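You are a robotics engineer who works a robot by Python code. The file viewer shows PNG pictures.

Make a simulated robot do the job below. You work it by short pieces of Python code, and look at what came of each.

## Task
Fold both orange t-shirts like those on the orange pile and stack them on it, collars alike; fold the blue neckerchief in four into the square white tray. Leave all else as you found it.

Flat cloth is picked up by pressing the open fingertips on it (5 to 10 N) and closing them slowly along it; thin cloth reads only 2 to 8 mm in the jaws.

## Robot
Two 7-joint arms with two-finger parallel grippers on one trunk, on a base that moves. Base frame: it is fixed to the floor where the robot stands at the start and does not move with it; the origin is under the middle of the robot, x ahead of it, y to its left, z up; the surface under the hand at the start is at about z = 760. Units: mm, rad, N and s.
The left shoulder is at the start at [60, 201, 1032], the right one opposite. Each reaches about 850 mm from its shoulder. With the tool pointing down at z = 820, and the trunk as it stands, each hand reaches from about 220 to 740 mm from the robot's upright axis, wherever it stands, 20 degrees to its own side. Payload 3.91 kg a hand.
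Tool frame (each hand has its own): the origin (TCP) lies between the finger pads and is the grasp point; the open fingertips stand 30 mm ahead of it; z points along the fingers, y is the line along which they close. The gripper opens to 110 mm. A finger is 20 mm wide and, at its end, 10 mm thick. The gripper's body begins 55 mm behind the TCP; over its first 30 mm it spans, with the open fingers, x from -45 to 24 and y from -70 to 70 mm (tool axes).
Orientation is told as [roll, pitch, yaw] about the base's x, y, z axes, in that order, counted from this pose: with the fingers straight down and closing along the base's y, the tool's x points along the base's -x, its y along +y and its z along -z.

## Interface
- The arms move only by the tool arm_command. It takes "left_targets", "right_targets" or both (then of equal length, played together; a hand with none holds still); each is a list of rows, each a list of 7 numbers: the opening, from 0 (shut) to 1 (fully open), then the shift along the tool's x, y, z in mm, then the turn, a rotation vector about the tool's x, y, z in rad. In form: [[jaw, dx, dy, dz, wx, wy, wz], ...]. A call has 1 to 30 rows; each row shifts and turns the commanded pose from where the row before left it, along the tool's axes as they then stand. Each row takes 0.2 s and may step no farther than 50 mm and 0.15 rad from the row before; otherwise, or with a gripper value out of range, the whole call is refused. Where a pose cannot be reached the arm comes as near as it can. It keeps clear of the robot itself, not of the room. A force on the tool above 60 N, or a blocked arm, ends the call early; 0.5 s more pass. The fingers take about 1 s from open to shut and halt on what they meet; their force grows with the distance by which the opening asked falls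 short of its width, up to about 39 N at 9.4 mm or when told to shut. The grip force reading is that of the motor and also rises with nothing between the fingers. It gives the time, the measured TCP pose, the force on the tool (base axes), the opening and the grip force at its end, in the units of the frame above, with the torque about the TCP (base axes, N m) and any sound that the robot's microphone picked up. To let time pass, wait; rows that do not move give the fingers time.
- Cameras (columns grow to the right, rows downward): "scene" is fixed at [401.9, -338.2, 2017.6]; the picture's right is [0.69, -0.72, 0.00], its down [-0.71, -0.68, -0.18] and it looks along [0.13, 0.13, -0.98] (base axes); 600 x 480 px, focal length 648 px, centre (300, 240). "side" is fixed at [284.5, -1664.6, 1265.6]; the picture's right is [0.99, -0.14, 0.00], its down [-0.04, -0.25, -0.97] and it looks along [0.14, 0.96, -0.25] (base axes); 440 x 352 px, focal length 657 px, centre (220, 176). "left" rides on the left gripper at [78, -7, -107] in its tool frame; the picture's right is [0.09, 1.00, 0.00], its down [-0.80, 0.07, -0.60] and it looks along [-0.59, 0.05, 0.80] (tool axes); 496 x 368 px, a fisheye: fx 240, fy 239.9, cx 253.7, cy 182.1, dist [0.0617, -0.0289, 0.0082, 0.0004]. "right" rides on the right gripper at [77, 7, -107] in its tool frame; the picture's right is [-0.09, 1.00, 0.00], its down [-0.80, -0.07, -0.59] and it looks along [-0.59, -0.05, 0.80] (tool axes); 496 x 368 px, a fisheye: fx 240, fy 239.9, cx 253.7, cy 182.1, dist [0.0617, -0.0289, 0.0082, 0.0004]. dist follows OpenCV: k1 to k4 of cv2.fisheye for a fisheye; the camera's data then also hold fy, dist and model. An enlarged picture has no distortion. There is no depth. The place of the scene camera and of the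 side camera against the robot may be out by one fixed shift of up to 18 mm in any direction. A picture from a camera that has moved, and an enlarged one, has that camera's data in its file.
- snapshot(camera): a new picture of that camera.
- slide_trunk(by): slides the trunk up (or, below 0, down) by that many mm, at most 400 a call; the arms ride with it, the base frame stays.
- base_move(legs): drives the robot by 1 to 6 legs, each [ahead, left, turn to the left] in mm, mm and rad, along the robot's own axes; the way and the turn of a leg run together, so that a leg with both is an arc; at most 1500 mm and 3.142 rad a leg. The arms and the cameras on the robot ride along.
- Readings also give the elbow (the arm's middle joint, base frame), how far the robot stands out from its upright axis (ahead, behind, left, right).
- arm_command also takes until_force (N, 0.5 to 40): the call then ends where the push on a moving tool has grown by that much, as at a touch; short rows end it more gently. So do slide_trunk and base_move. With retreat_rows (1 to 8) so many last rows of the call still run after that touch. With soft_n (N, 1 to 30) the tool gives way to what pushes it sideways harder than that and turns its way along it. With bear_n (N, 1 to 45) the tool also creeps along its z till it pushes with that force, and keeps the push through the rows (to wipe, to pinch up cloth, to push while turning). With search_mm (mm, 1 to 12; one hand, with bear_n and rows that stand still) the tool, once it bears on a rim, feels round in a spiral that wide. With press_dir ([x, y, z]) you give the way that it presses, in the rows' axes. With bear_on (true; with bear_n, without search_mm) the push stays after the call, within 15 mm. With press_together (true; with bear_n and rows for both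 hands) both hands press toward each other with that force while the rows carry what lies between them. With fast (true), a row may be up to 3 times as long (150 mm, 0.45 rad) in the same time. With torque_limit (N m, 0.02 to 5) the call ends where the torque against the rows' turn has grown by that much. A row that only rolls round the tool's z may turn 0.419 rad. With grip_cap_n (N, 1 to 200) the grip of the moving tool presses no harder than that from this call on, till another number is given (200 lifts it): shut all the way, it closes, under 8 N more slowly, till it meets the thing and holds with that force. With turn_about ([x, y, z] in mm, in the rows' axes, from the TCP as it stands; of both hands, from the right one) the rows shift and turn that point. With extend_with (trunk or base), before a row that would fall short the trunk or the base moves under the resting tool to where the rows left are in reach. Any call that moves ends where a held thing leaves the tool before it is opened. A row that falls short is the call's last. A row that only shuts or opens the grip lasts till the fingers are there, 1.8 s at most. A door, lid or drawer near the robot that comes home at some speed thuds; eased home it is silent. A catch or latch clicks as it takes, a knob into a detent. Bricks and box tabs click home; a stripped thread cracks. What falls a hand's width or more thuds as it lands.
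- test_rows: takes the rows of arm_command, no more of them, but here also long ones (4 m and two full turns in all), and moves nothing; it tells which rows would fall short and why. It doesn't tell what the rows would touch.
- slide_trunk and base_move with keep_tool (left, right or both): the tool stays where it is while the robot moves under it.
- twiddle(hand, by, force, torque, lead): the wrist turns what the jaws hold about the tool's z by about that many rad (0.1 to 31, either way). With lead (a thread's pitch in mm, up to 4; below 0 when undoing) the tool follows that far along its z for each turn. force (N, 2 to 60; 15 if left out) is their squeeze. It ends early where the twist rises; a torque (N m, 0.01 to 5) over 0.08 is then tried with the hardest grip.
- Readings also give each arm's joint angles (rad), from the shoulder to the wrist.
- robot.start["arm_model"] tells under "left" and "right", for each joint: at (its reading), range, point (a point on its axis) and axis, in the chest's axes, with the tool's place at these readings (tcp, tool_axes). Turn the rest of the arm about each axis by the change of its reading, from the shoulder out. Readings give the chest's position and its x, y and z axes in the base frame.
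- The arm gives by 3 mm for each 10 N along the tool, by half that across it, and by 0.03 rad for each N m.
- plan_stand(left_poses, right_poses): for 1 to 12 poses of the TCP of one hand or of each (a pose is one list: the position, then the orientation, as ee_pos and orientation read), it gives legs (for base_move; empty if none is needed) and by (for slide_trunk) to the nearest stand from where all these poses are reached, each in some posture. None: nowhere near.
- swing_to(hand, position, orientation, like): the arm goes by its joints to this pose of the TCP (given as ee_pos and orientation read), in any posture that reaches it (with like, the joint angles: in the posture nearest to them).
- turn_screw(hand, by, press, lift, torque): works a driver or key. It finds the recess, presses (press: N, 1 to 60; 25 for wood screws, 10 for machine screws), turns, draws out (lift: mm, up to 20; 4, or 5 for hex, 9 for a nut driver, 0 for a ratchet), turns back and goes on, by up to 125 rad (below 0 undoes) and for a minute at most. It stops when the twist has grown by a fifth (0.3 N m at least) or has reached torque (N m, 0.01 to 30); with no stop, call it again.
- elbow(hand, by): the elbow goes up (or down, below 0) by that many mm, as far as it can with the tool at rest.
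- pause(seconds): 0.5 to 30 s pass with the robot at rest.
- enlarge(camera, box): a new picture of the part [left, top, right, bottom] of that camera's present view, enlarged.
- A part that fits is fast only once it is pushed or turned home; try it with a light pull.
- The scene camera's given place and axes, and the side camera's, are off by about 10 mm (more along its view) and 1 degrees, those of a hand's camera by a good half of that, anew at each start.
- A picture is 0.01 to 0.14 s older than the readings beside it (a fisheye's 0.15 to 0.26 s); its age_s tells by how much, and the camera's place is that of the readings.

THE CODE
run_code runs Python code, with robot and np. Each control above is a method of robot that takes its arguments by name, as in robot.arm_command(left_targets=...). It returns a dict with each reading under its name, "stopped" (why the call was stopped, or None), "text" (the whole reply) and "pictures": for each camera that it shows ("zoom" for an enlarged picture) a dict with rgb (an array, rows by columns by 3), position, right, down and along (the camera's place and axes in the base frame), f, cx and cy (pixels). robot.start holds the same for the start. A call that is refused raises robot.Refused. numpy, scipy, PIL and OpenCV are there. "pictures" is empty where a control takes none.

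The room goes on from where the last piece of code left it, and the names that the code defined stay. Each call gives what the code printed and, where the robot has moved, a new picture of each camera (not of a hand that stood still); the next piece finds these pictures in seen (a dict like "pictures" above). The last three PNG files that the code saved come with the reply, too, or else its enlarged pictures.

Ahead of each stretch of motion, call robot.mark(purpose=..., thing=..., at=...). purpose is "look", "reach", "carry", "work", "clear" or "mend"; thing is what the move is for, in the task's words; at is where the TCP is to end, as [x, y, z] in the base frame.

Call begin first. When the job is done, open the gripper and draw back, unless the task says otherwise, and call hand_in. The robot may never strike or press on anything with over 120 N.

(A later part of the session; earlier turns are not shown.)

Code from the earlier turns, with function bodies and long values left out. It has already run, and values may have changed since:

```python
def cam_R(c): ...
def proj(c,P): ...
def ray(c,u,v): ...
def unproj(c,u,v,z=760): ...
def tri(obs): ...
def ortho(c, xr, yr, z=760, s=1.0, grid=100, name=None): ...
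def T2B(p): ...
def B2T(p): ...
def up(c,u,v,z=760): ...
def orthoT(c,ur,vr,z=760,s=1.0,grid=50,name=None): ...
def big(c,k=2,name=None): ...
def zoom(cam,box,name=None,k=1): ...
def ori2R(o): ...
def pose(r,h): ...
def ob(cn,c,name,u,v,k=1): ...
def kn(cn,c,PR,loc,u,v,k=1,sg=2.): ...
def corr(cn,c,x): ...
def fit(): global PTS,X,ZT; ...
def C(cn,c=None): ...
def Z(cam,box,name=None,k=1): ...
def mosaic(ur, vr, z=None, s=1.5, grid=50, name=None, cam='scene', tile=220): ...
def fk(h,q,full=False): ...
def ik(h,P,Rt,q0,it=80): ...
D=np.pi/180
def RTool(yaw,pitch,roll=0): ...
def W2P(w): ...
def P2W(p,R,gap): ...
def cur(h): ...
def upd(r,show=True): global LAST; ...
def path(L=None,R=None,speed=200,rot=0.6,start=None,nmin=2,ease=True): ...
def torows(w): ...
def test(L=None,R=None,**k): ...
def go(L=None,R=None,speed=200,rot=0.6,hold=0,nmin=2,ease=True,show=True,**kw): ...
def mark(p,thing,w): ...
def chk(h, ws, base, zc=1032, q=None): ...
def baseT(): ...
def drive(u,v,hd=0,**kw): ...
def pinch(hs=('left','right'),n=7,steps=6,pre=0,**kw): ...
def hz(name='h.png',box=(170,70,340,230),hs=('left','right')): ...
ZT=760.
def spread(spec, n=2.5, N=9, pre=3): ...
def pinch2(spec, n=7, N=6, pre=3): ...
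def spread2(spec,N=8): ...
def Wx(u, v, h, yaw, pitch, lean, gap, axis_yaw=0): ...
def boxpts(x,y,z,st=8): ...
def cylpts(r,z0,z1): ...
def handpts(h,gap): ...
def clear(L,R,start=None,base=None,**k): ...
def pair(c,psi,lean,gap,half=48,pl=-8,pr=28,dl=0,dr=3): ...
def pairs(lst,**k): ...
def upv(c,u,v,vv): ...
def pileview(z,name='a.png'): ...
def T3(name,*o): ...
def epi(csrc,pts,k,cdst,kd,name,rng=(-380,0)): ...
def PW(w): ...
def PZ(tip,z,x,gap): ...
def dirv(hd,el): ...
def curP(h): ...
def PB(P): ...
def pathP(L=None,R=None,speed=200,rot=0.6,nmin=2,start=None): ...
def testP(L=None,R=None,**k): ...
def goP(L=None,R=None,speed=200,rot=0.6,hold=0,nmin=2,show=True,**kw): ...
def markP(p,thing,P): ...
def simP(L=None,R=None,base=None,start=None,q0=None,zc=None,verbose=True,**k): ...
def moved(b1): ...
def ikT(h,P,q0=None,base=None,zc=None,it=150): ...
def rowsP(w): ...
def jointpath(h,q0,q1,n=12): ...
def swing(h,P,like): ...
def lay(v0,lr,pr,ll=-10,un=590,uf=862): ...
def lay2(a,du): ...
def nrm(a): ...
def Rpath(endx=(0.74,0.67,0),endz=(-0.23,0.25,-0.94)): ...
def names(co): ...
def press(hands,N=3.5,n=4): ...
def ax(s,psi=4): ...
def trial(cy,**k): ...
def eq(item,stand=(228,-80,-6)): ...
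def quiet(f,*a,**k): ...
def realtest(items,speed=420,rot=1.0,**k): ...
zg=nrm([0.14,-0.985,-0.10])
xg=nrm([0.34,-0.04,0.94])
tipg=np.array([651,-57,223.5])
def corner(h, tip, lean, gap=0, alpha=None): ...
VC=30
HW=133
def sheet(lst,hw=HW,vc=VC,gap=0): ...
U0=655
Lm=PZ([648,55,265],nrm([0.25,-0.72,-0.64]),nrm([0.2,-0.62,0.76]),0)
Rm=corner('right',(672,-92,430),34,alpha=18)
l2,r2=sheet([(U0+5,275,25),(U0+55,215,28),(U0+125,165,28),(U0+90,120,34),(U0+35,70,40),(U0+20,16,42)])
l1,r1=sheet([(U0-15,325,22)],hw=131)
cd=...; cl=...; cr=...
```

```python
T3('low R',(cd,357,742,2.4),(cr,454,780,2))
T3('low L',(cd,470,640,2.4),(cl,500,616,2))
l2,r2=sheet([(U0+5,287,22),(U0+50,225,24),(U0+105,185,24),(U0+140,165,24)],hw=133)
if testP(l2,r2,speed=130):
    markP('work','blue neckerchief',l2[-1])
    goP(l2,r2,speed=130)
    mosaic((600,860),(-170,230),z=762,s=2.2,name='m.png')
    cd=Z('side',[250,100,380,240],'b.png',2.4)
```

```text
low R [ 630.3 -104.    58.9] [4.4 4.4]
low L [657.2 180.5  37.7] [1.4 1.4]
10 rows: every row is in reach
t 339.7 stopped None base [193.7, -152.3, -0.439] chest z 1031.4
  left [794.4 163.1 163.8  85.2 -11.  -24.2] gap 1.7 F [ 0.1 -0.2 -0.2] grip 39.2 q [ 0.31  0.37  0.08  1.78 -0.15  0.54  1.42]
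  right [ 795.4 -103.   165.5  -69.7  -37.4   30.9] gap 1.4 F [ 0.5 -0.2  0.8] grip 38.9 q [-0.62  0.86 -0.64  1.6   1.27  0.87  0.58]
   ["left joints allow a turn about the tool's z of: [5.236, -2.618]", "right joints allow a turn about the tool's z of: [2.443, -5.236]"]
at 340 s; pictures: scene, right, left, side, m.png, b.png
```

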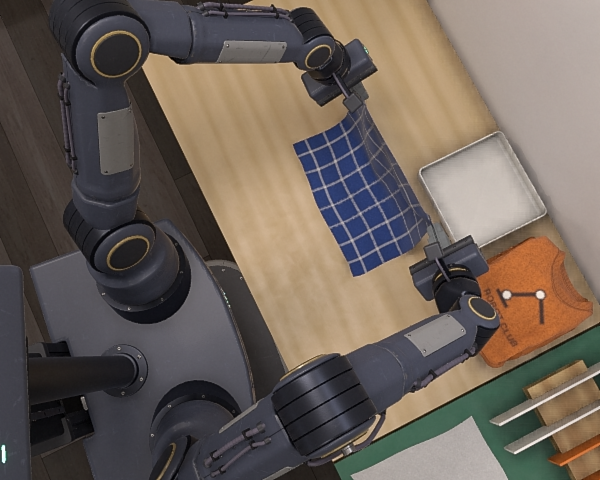

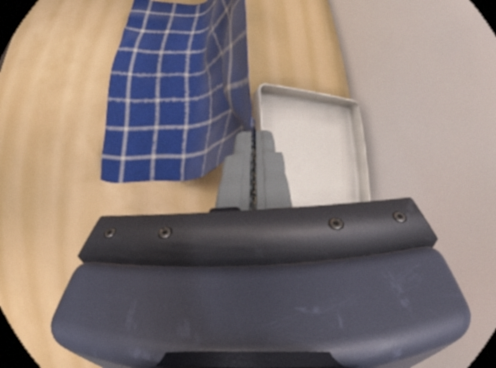

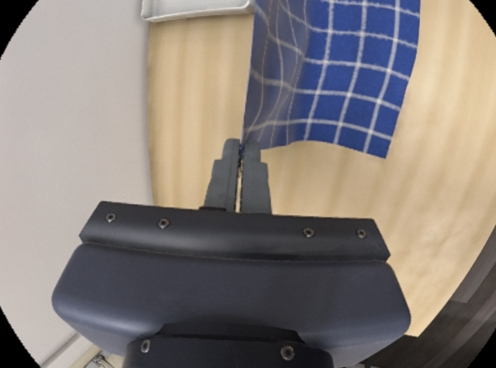

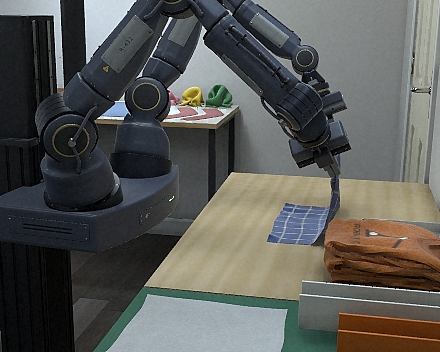

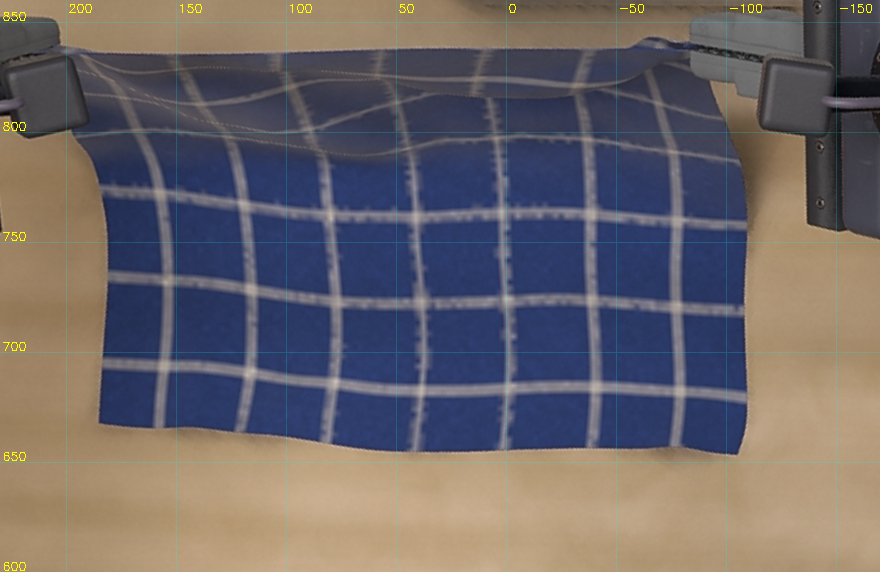

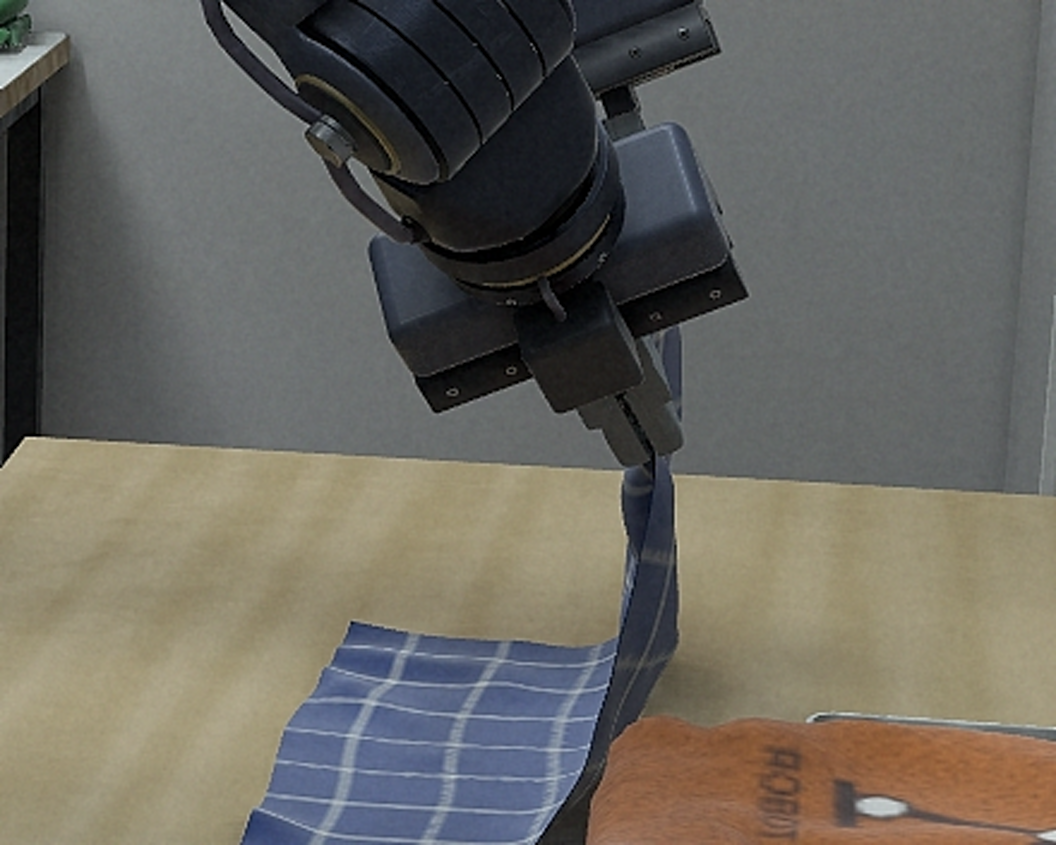

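```python
def both(du,h,roll,gap=0):
    return [685.5+du,170.5-0.049*du,h,75,0,-roll,gap],[662.5+du,-94.5-0.049*du,h,-48,0,roll,gap]
la,ra=both(88,135,30); lb,rb=both(42,88,36); lc,rc=both(12,45,40); ld,rd=both(0,15,40)
ra=[ra[0],ra[1]-3,ra[2],-62,-22,32,0]; rb=[rb[0],rb[1]-1,rb[2],-53,-8,37,0]
LL=[la,lb,lc,ld]; RR=[ra,rb,rc,rd]
simP(LL,RR)
if testP(LL,RR,speed=110):
    mark('work','blue neckerchief',ld)
    goP(LL,RR,speed=110)
    mosaic((600,860),(-170,230),z=764,s=2.2,name='m.png')
    hz(box=[150,40,350,210])
    cd=Z('side',[250,170,360,260],'b.png',2)
```

```text
hands 152 arms 230 errL 0 errR 0 low 41 maxu 828 qL [ 0.48  0.62 -0.09  2.33 -0.46 -0.56  1.23] qR [-0.87  1.1  -0.62  2.17  2.46  0.69 -1.13]
11 rows: every row is in reach
t 343.1 stopped None base [193.7, -152.3, -0.439] chest z 1031.1
  left [685.5 171.3  14.5  74.9  -0.  -40.2] gap 1.7 F [-0.  -0.2  0.2] grip 39.4 q [ 0.5   0.62 -0.09  2.35 -0.47 -0.58  1.23]
  right [662.6 -93.7  14.5 -48.2  -0.1  40. ] gap 1.4 F [ 0.9 -0.2  0.3] grip 39.1 q [-0.91  1.12 -0.66  2.19  2.46  0.72 -1.09]
   ["left joints allow a turn about the tool's z of: [5.76, -4.363]", "right joints allow a turn about the tool's z of: [4.712, -2.269]"]
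at 343 s; pictures: scene, right, left, side, m.png, h.png, b.png
```

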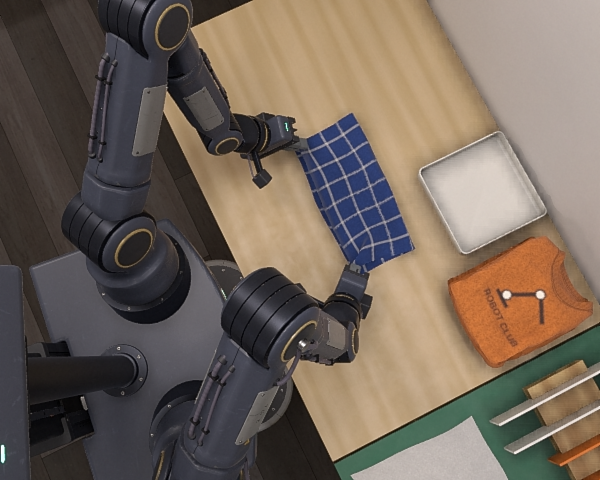

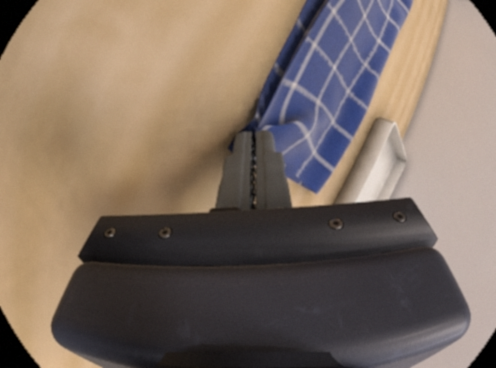

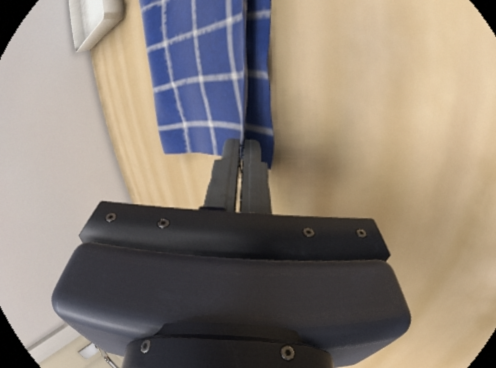

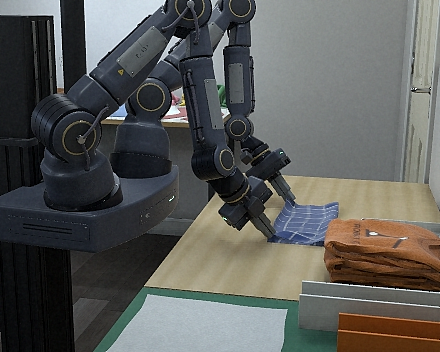

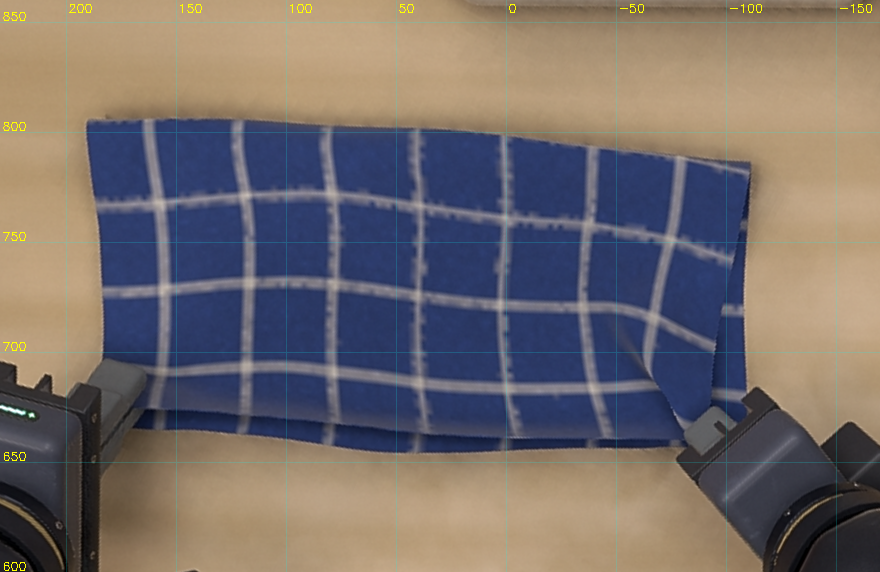

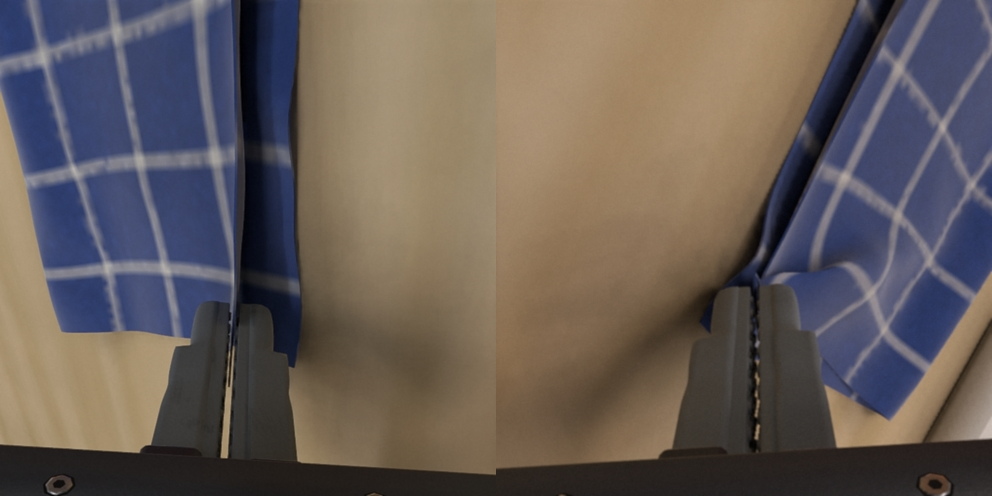

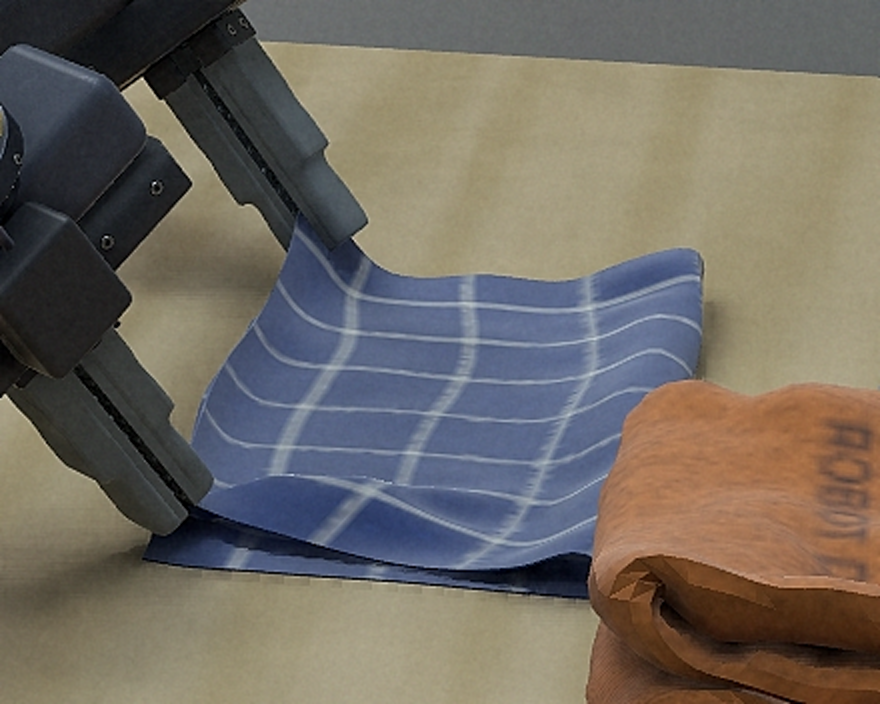

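```python
tL,RL,_=curP('left'); tR,RRm,_=curP('right')
up_=np.array([0,0,1.])
LL=[(tL+up_*2.5+np.array([-1.5,0,0]),RL,14)]; RR=[(tR+up_*2.5+np.array([0,-2,0]),RRm,14)]
L2=[(tL+np.array([-28,2,10.]),RL,16),PW([668,180,75,70,0,-22,24])]
R2=[(tR+np.array([-20,-22,10.]),RRm,16),PW([645,-115,75,-40,0,22,24])]
if testP(LL+L2,RR+R2,speed=80):
    markP('clear','blue neckerchief',L2[-1])
    goP(LL,RR,hold=2,show=False)
    goP(L2,R2,speed=90)
    mosaic((600,860),(-170,230),z=763,s=2.2,name='m.png')
    hz(box=[150,20,370,200])
    cd=Z('side',[250,170,360,260],'b.png',2)
```

```text
7 rows: every row is in reach
t 346.6 stopped None base [193.7, -152.3, -0.439] chest z 1031.5
  left [667.6 179.7  75.3  70.1   0.1 -22. ] gap 23.8 F [ 0.  -0.1 -0.1] grip 0.1 q [ 0.39  0.31 -0.01  2.24 -0.46  0.16  1.3 ]
  right [ 644.3 -115.8   75.   -39.8   -0.    22. ] gap 22.8 F [ 1.  -0.2  0.3] grip 0.0 q [-0.94  0.8  -0.64  2.08  1.06  0.37  0.05]
   ["left joints allow a turn about the tool's z of: [5.061, -3.316]", "right joints allow a turn about the tool's z of: [3.142, -5.061]"]
at 347 s; pictures: scene, right, left, side, m.png, h.png, b.png
```

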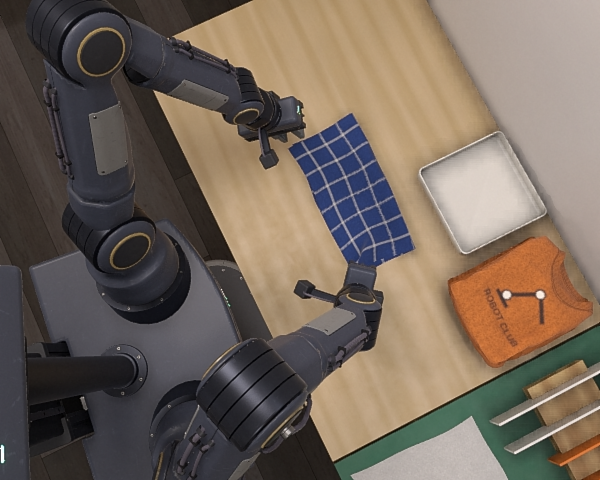

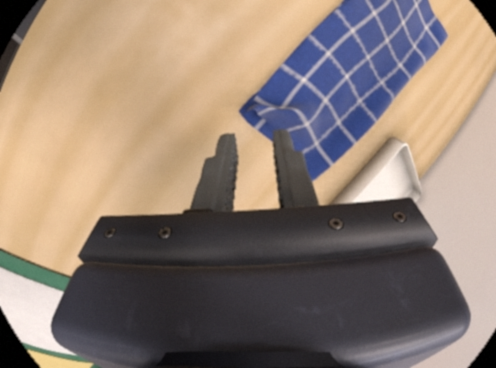

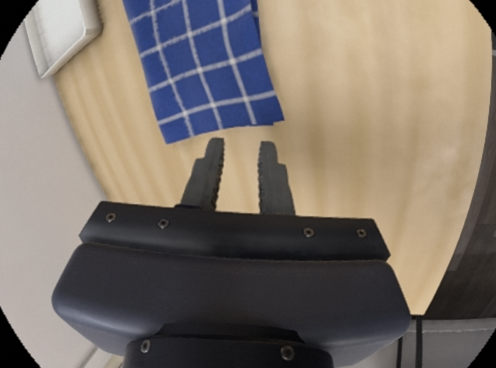

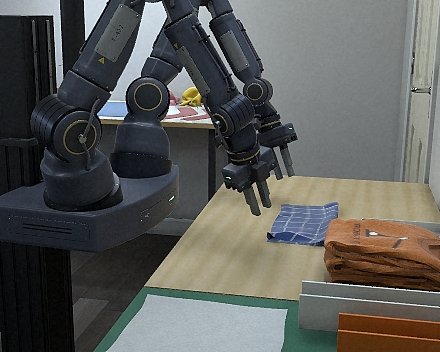

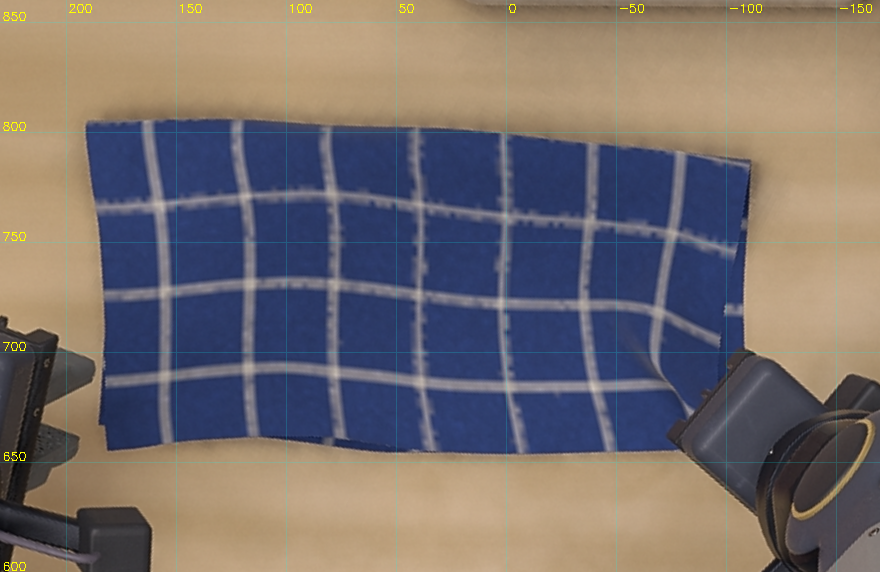

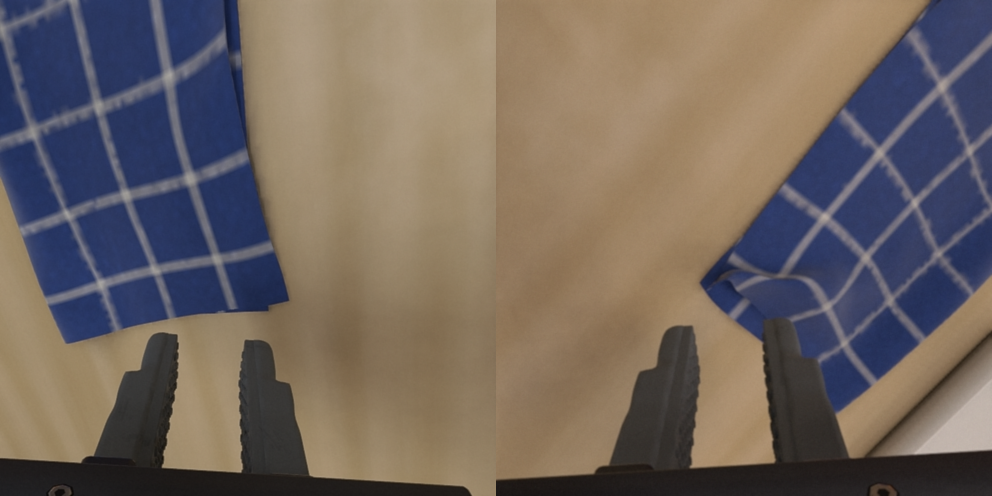

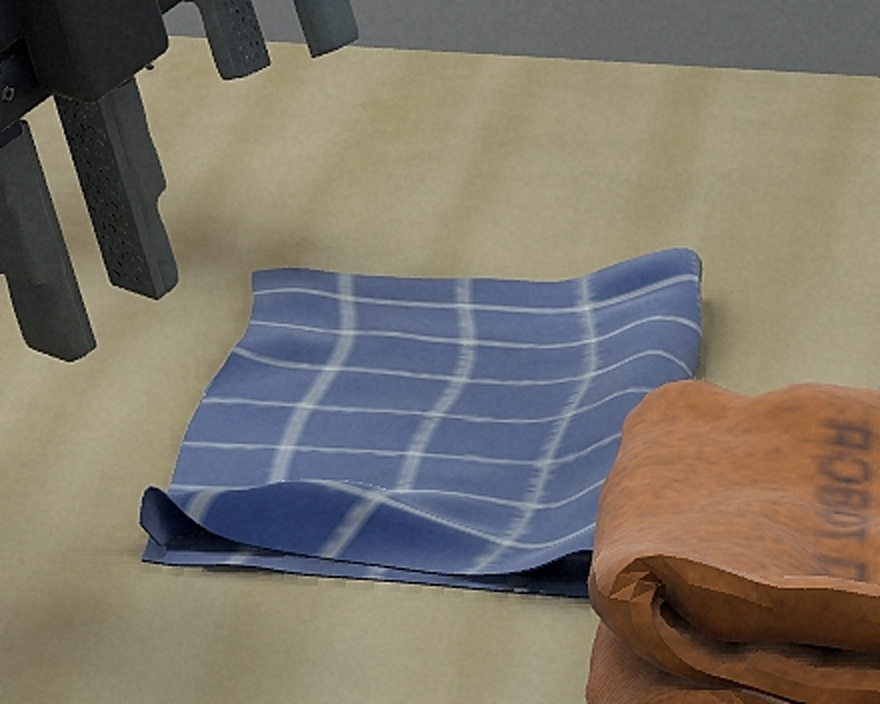

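```python
cr=Z('right',[230,80,330,180],'a.png',2)
cd=Z('side',[260,220,315,255],'b.png',2.2)
orthoT(cr,(630,800),(-130,-20),ZT+2,6,10,'c.png')
```

```text
at 347 s; pictures: a.png, b.png, c.png
```

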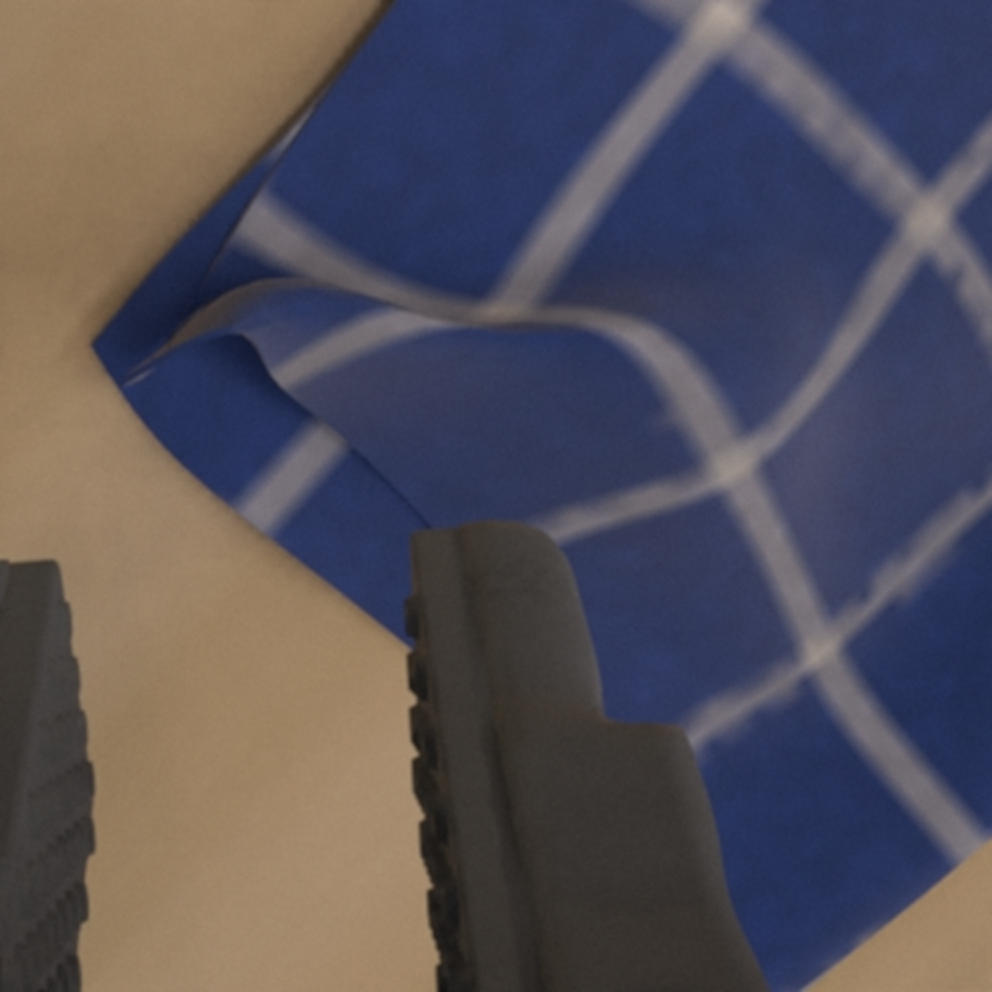

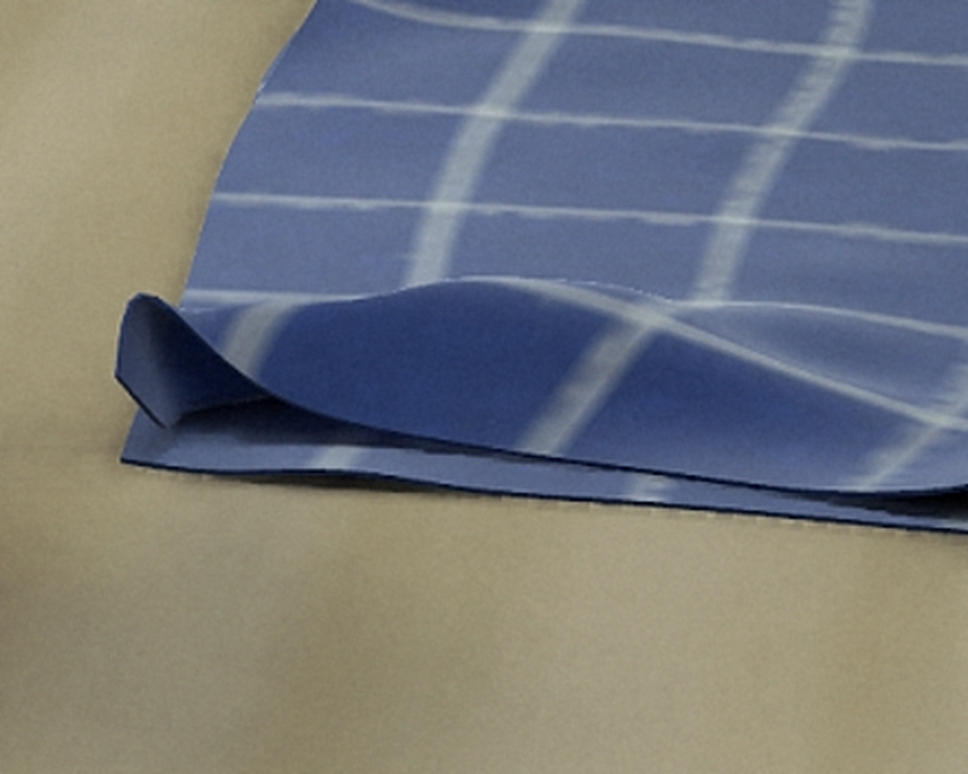

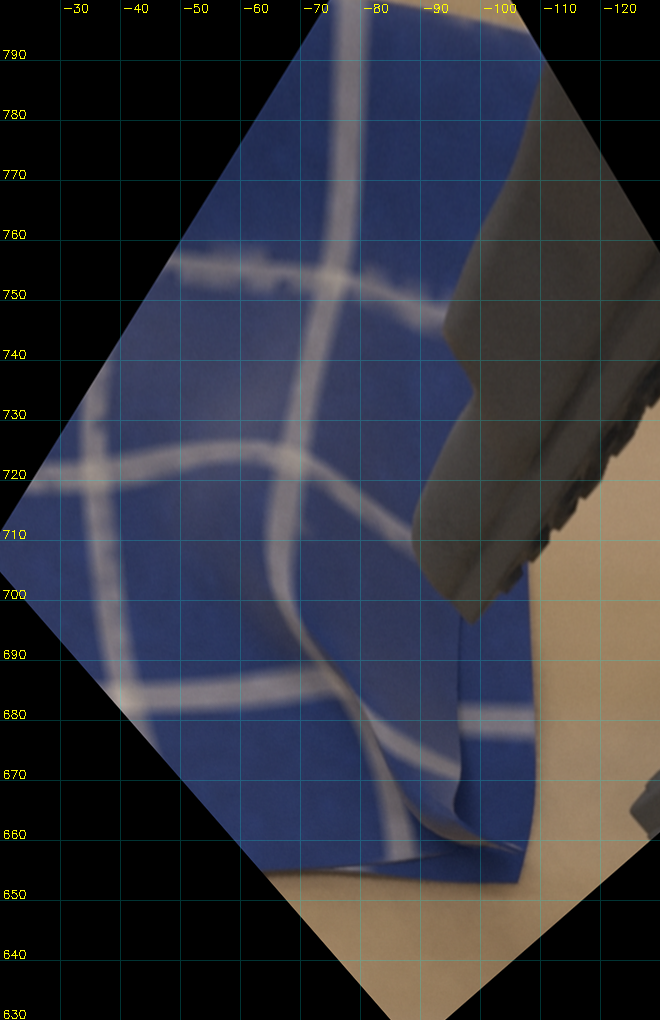

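```python
PK=dict(half=45,pl=-30,pr=6,dl=4,dr=0)
Lh,Rh=pair((721,-86,40),0,-2,32,**PK)
LL=[[720,120,110,45,-12,-8,28],[768,-10,95,10,-27,0,32],Lh]
RR=[[652,-108,78,-28,2,14,28],[668,-95,66,-8,5,5,32],Rh]
F2=[((721,-86,3),0,-2,32),((721,-71,3),0,-2,0),((722,-55,45),0,6,0),((724,-15,90),0,16,0),((727,45,108),0,27,0),((730,110,75),0,37,0),((733,148,18),0,42,0)]
l2,r2=pairs(F2,**PK)
simP(LL+l2,RR+r2)
print(testP(LL+l2,RR+r2,speed=300,rot=0.9))
```

```text
hands 34 arms -40 errL 0 errR 75 low 28 maxu 960 qL [ 0.59  1.33  0.59  0.66 -0.33  1.81 -0.25] qR [-1.08  1.97 -1.14  0.06  0.46  1.87  0.84]
17 rows: right hand would fall short: row 15, 16, 17 (row 15: the arm would meet the other arm; short by 26.0 mm and 0.052 rad; no clear posture reaches the last pose from here; it does with the base 0.0 mm ahead and 200.0 to the left and the trunk moved by -150.0; with extend_with the robot looks for a place from which the rows are in reach)
False
at 347 s; pictures: scene, side
```

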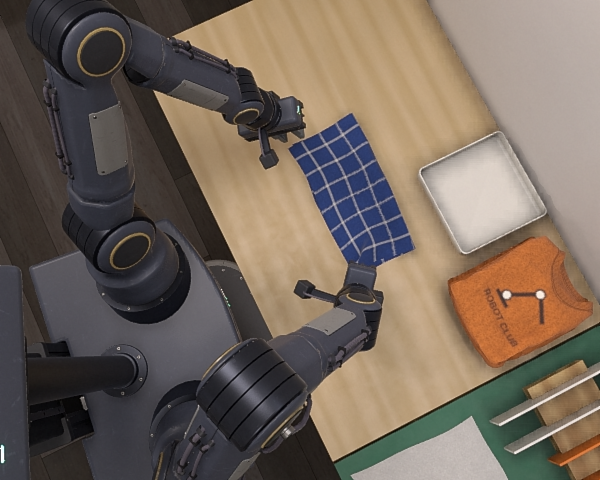

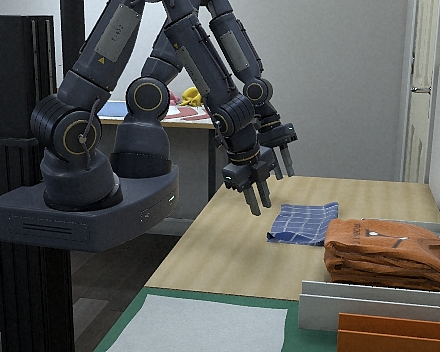

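```python
def f2(le): return [((721,-86,3),0,-2,32),((721,-71,3),0,-2,0),((722,-55,45),0,le*.14,0),((724,-15,90),0,le*.38,0),((727,45,108),0,le*.64,0),((730,110,75),0,le*.88,0),((733,148,18),0,le,0)]
for pl,pr in [(-30,6),(-20,16),(-8,28)]:
  for le in (42,30):
    PK=dict(half=45,pl=pl,pr=pr,dl=0,dr=0)
    Lh,Rh=pair((721,-86,40),0,-2,32,**PK)
    LL=[[720,120,110,45,pl/2,-8,28],[768,-10,95,10,pl,0,32],Lh]
    RR=[[652,-108,78,-28,pr/3,14,28],[668,-95,66,-8,pr,5,32],Rh]
    l2,r2=pairs(f2(le),**PK)
    print(pl,pr,le,quiet(testP,LL+l2,RR+r2,speed=300,rot=0.9)[1][:150].strip()); simP(LL+l2,RR+r2)
```

```text
-30 6 42 17 rows: right hand would fall short: row 15, 16, 17 (row 15: the arm would meet the other arm; short by 16.0 mm and 0.035 rad; no clear posture reach
hands 35 arms -41 errL 0 errR 75 low 24 maxu 960 qL [ 0.59  1.34  0.6   0.65 -0.34  1.81 -0.25] qR [-1.08  1.97 -1.14  0.06  0.46  1.87  0.84]
-30 6 30 17 rows: right hand would fall short: row 16, 17 (row 16: the arm would meet the other arm; short by 54.0 mm and 0.07 rad; no clear posture reaches th
hands 35 arms -42 errL 0 errR 34 low 40 maxu 960 qL [ 0.54  1.26  0.53  0.76 -0.41  1.72 -0.12] qR [-1.04  1.93 -1.    0.06  0.42  1.78  0.87]
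-20 16 42 17 rows: right hand would fall short: row 16, 17 (row 16: joint 4 at its end (1 is at the shoulder); short by 20.0 mm and 0.035 rad; no clear posture
hands 33 arms -16 errL 0 errR 45 low 31 maxu 919 qL [ 0.7   1.21  0.63  0.92 -0.3   1.53 -0.22] qR [-1.12  2.   -1.19  0.06  0.4   1.81  0.84]
-20 16 30 17 rows: left hand would fall short: row 16 (row 16: the arm would meet the other arm; short by 49.0 mm and 0.052 rad; another posture of the arm reac
hands 33 arms -8 errL 0 errR 5 low 48 maxu 919 qL [ 0.62  1.13  0.55  1.01 -0.39  1.45 -0.09] qR [-1.09  1.96 -1.08  0.06  0.4   1.71  0.88]
-8 28 42 17 rows: right hand would fall short: row 17 (row 17: joint 4 at its end (1 is at the shoulder); short by 7.0 mm and 0.0 rad; no clear posture reaches
hands 25 arms -29 errL 0 errR 9 low 25 maxu 865 qL [ 0.83  1.1   0.67  1.19 -0.27  1.23 -0.22] qR [-1.17  2.03 -1.07  0.06  0.16  1.72  0.86]
-8 28 30 16 rows: left hand would fall short: row 14 (row 14: the arm would meet the other arm; short by 50.0 mm and 0.087 rad; another posture of the arm reac
hands 25 arms -28 errL 0 errR 0 low 42 maxu 865 qL [ 0.72  1.    0.57  1.27 -0.37  1.13 -0.08] qR [-1.4   1.93 -1.24  0.57  0.53  1.37  0.79]
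at 347 s; pictures: scene, side
```

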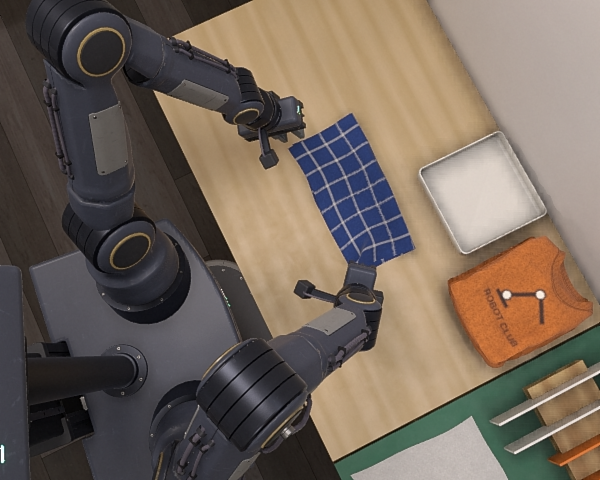

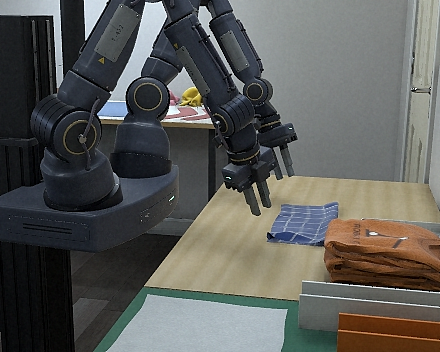

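```python
mark('reach','right end of the blue neckerchief',[676,-86,40,0,0,0,0])
drive(236,20,0,keep_tool='both')
for pl,pr in [(-30,6),(-20,16)]:
    le=42
    PK=dict(half=45,pl=pl,pr=pr,dl=0,dr=0)
    Lh,Rh=pair((721,-86,40),0,-2,32,**PK)
    LL=[[720,120,110,45,pl/2,-8,28],[768,-10,95,10,pl,0,32],Lh]
    RR=[[652,-108,78,-28,pr/3,14,28],[668,-95,66,-8,pr,5,32],Rh]
    l2,r2=pairs(f2(le),**PK)
    print(pl,pr,le,quiet(testP,LL+l2,RR+r2,speed=300,rot=0.9)[1][:150].strip()); simP(LL+l2,RR+r2)
```

```text
t 349.4 stopped None base [234.0, -58.2, -0.33] chest z 1031.6
  left [667.8 179.8  75.9  70.3  -0.1 -21.8] gap 23.8 F [-0.   0.1  0.2] grip 0.0 q [-0.41  0.51 -0.4   2.23 -0.46  0.1   1.7 ]
  right [ 644.6 -116.    74.7  -39.9   -0.    22.2] gap 22.8 F [ 0.5 -0.2  0.2] grip 0.1 q [-0.61  0.58 -0.71  2.23  1.03  0.36 -0.27]
baseT [240.2  21.6   0.2]
-30 6 42 17 rows: left hand would fall short: row 10, 11 (row 10: joint 4, 6 at its end (1 is at the shoulder); short by 56.0 mm and 0.035 rad; another posture
hands 35 arms -54 errL 22 errR 0 low 24 maxu 960 qL [ 0.49  1.75  1.7   0.71 -1.31  1.96  0.19] qR [-1.18  1.82 -1.04  0.7   0.35  1.6   0.68]
-20 16 42 17 rows: every row is in reach
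hands 33 arms -2 errL 0 errR 0 low 31 maxu 919 qL [ 0.41  1.27  0.56  0.99 -0.22  1.38 -0.1 ] qR [-1.35  1.86 -1.17  0.91  0.45  1.41  0.62]
at 349 s; pictures: scene, side
```

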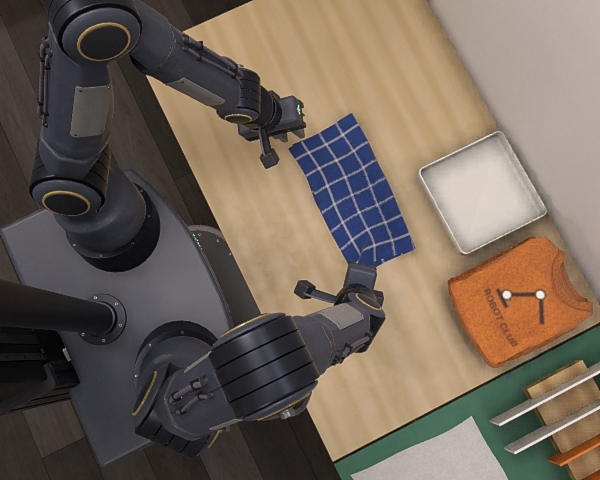

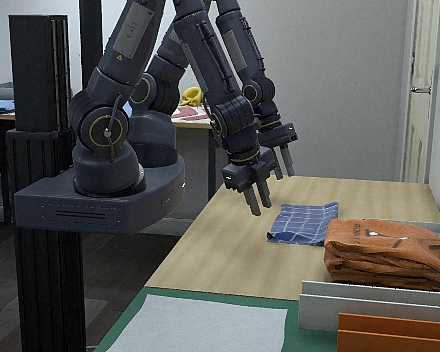

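```python
PK=dict(half=45,pl=-20,pr=16,dl=0,dr=0)
Lh,Rh=pair((721,-86,42),0,-2,32,**PK)
LL=[[720,120,110,45,-10,-8,28],[766,-10,90,10,-19,0,32],Lh]
RR=[[650,-110,76,-28,5,14,28],[666,-97,64,-8,15,5,32],Rh]
if testP(LL,RR,speed=200,rot=0.7):
    mark('reach','right end of the blue neckerchief',Lh)
    goP(LL,RR,speed=200,rot=0.7)
    cl=Z('left',[140,0,340,200],'h.png',1.6); cr=Z('right',[160,30,340,200],None)
    orthoT(cl,(660,810),(-135,-25),ZT+2,6,10,'a.png')
    orthoT(cr,(630,780),(-135,-25),ZT+2,6,10,'b.png')
```

```text
13 rows: every row is in reach
t 353.1 stopped None base [234.0, -58.3, -0.33] chest z 1031.8
  left [766.5 -86.   41.9   0.6 -20.    2.2] gap 31.6 F [-0.1 -0.   0.4] grip 0.0 q [-0.43  1.52  0.26  0.5  -0.4   1.64  0.66]
  right [676.5 -85.5  42.4  -0.5  16.    2.1] gap 32.6 F [ 0.8 -0.6 -0.1] grip 0.1 q [-0.83  0.84 -0.71  2.11  0.67  0.2  -0.34]
   ["left joints allow a turn about the tool's z of: [3.665, -2.443]", "right joints allow a turn about the tool's z of: [3.84, -4.363]"]
at 353 s; pictures: scene, right, left, side, h.png, a.png, b.png
```

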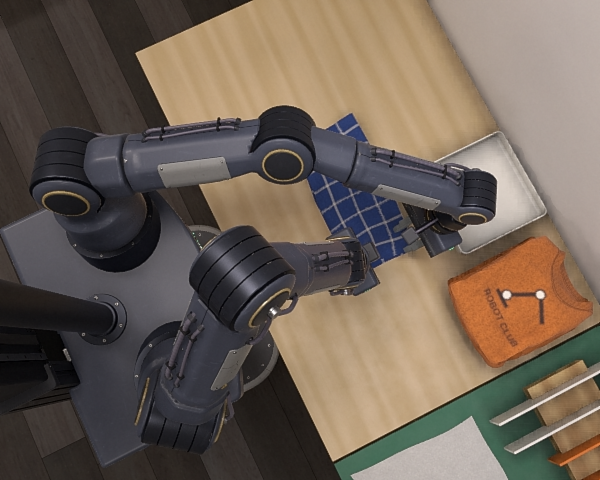

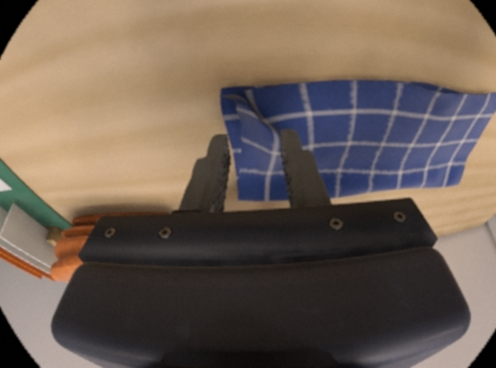

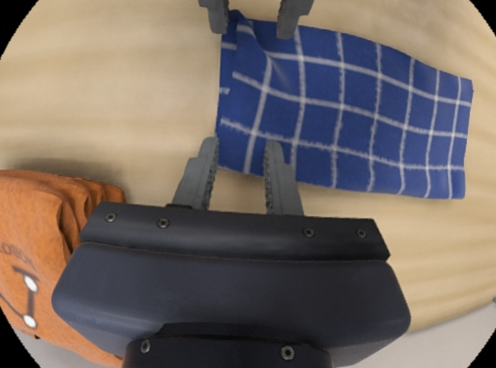

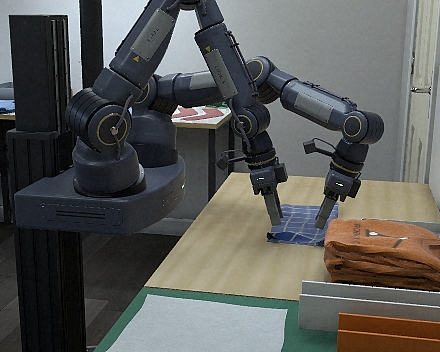

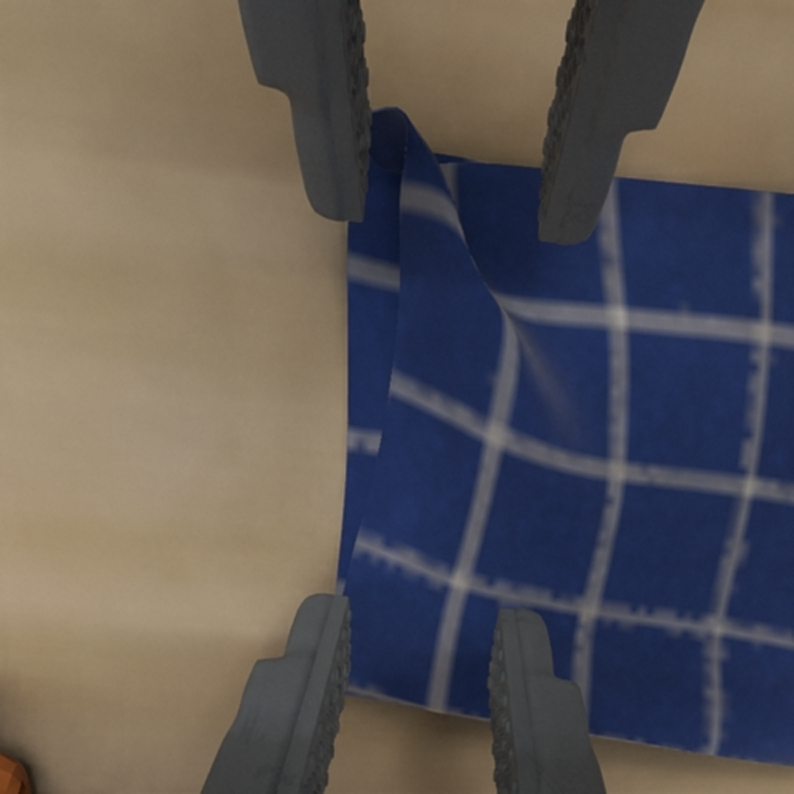

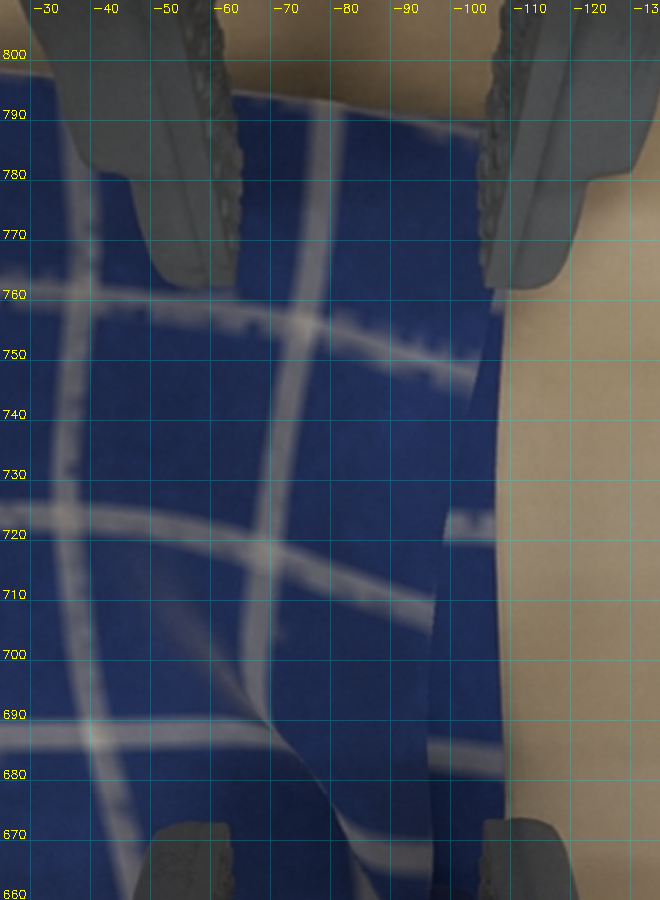

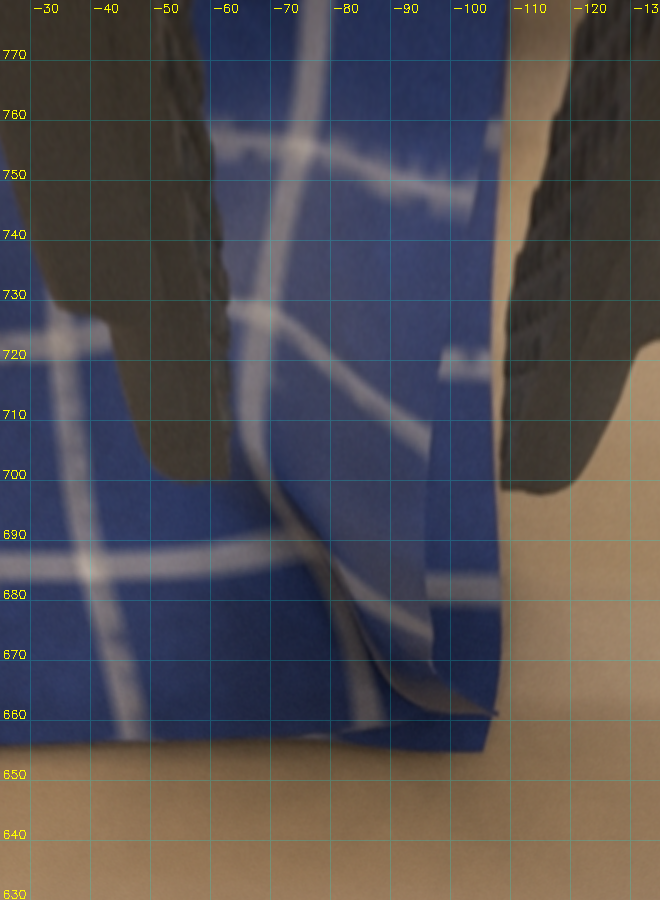

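```python
Lg=[766.5,-92,5,1,-20,3,41]; Rg=[677,-84.5,5,-0.5,16,2,32]
if testP([Lg],[Rg]):
    mark('reach','right end of the blue neckerchief',Lg)
    goP([Lg],[Rg],speed=55,show=False)
    pinch2({'left':1,'right':1},n=8,N=6)
    cl=Z('left',[170,0,330,180],'a.png',2); cr=Z('right',[190,70,320,190],'b.png',2)
    cd=Z('side',[260,205,335,255],'c.png',2.2)
```

```text
2 rows: every row is in reach
t 357.7 stopped None base [234.0, -58.3, -0.33] chest z 1031.8
  left [764.  -73.8   4.2   0.9 -19.8   2.5] gap 8.2 F [-0.9 -2.2  8.5] grip 25.0 q [-0.4   1.54  0.24  0.57 -0.41  1.55  0.65]
  right [678.8 -69.7   4.3  -0.4  16.2   2. ] gap 2.4 F [ 1.  -2.7  7.5] grip 16.4 q [-0.73  0.94 -0.57  2.07  0.7   0.08 -0.34]
   ["left joints allow a turn about the tool's z of: [3.665, -2.443]", "right joints allow a turn about the tool's z of: [4.014, -4.538]"]
at 358 s; pictures: scene, right, left, side, a.png, b.png, c.png
```

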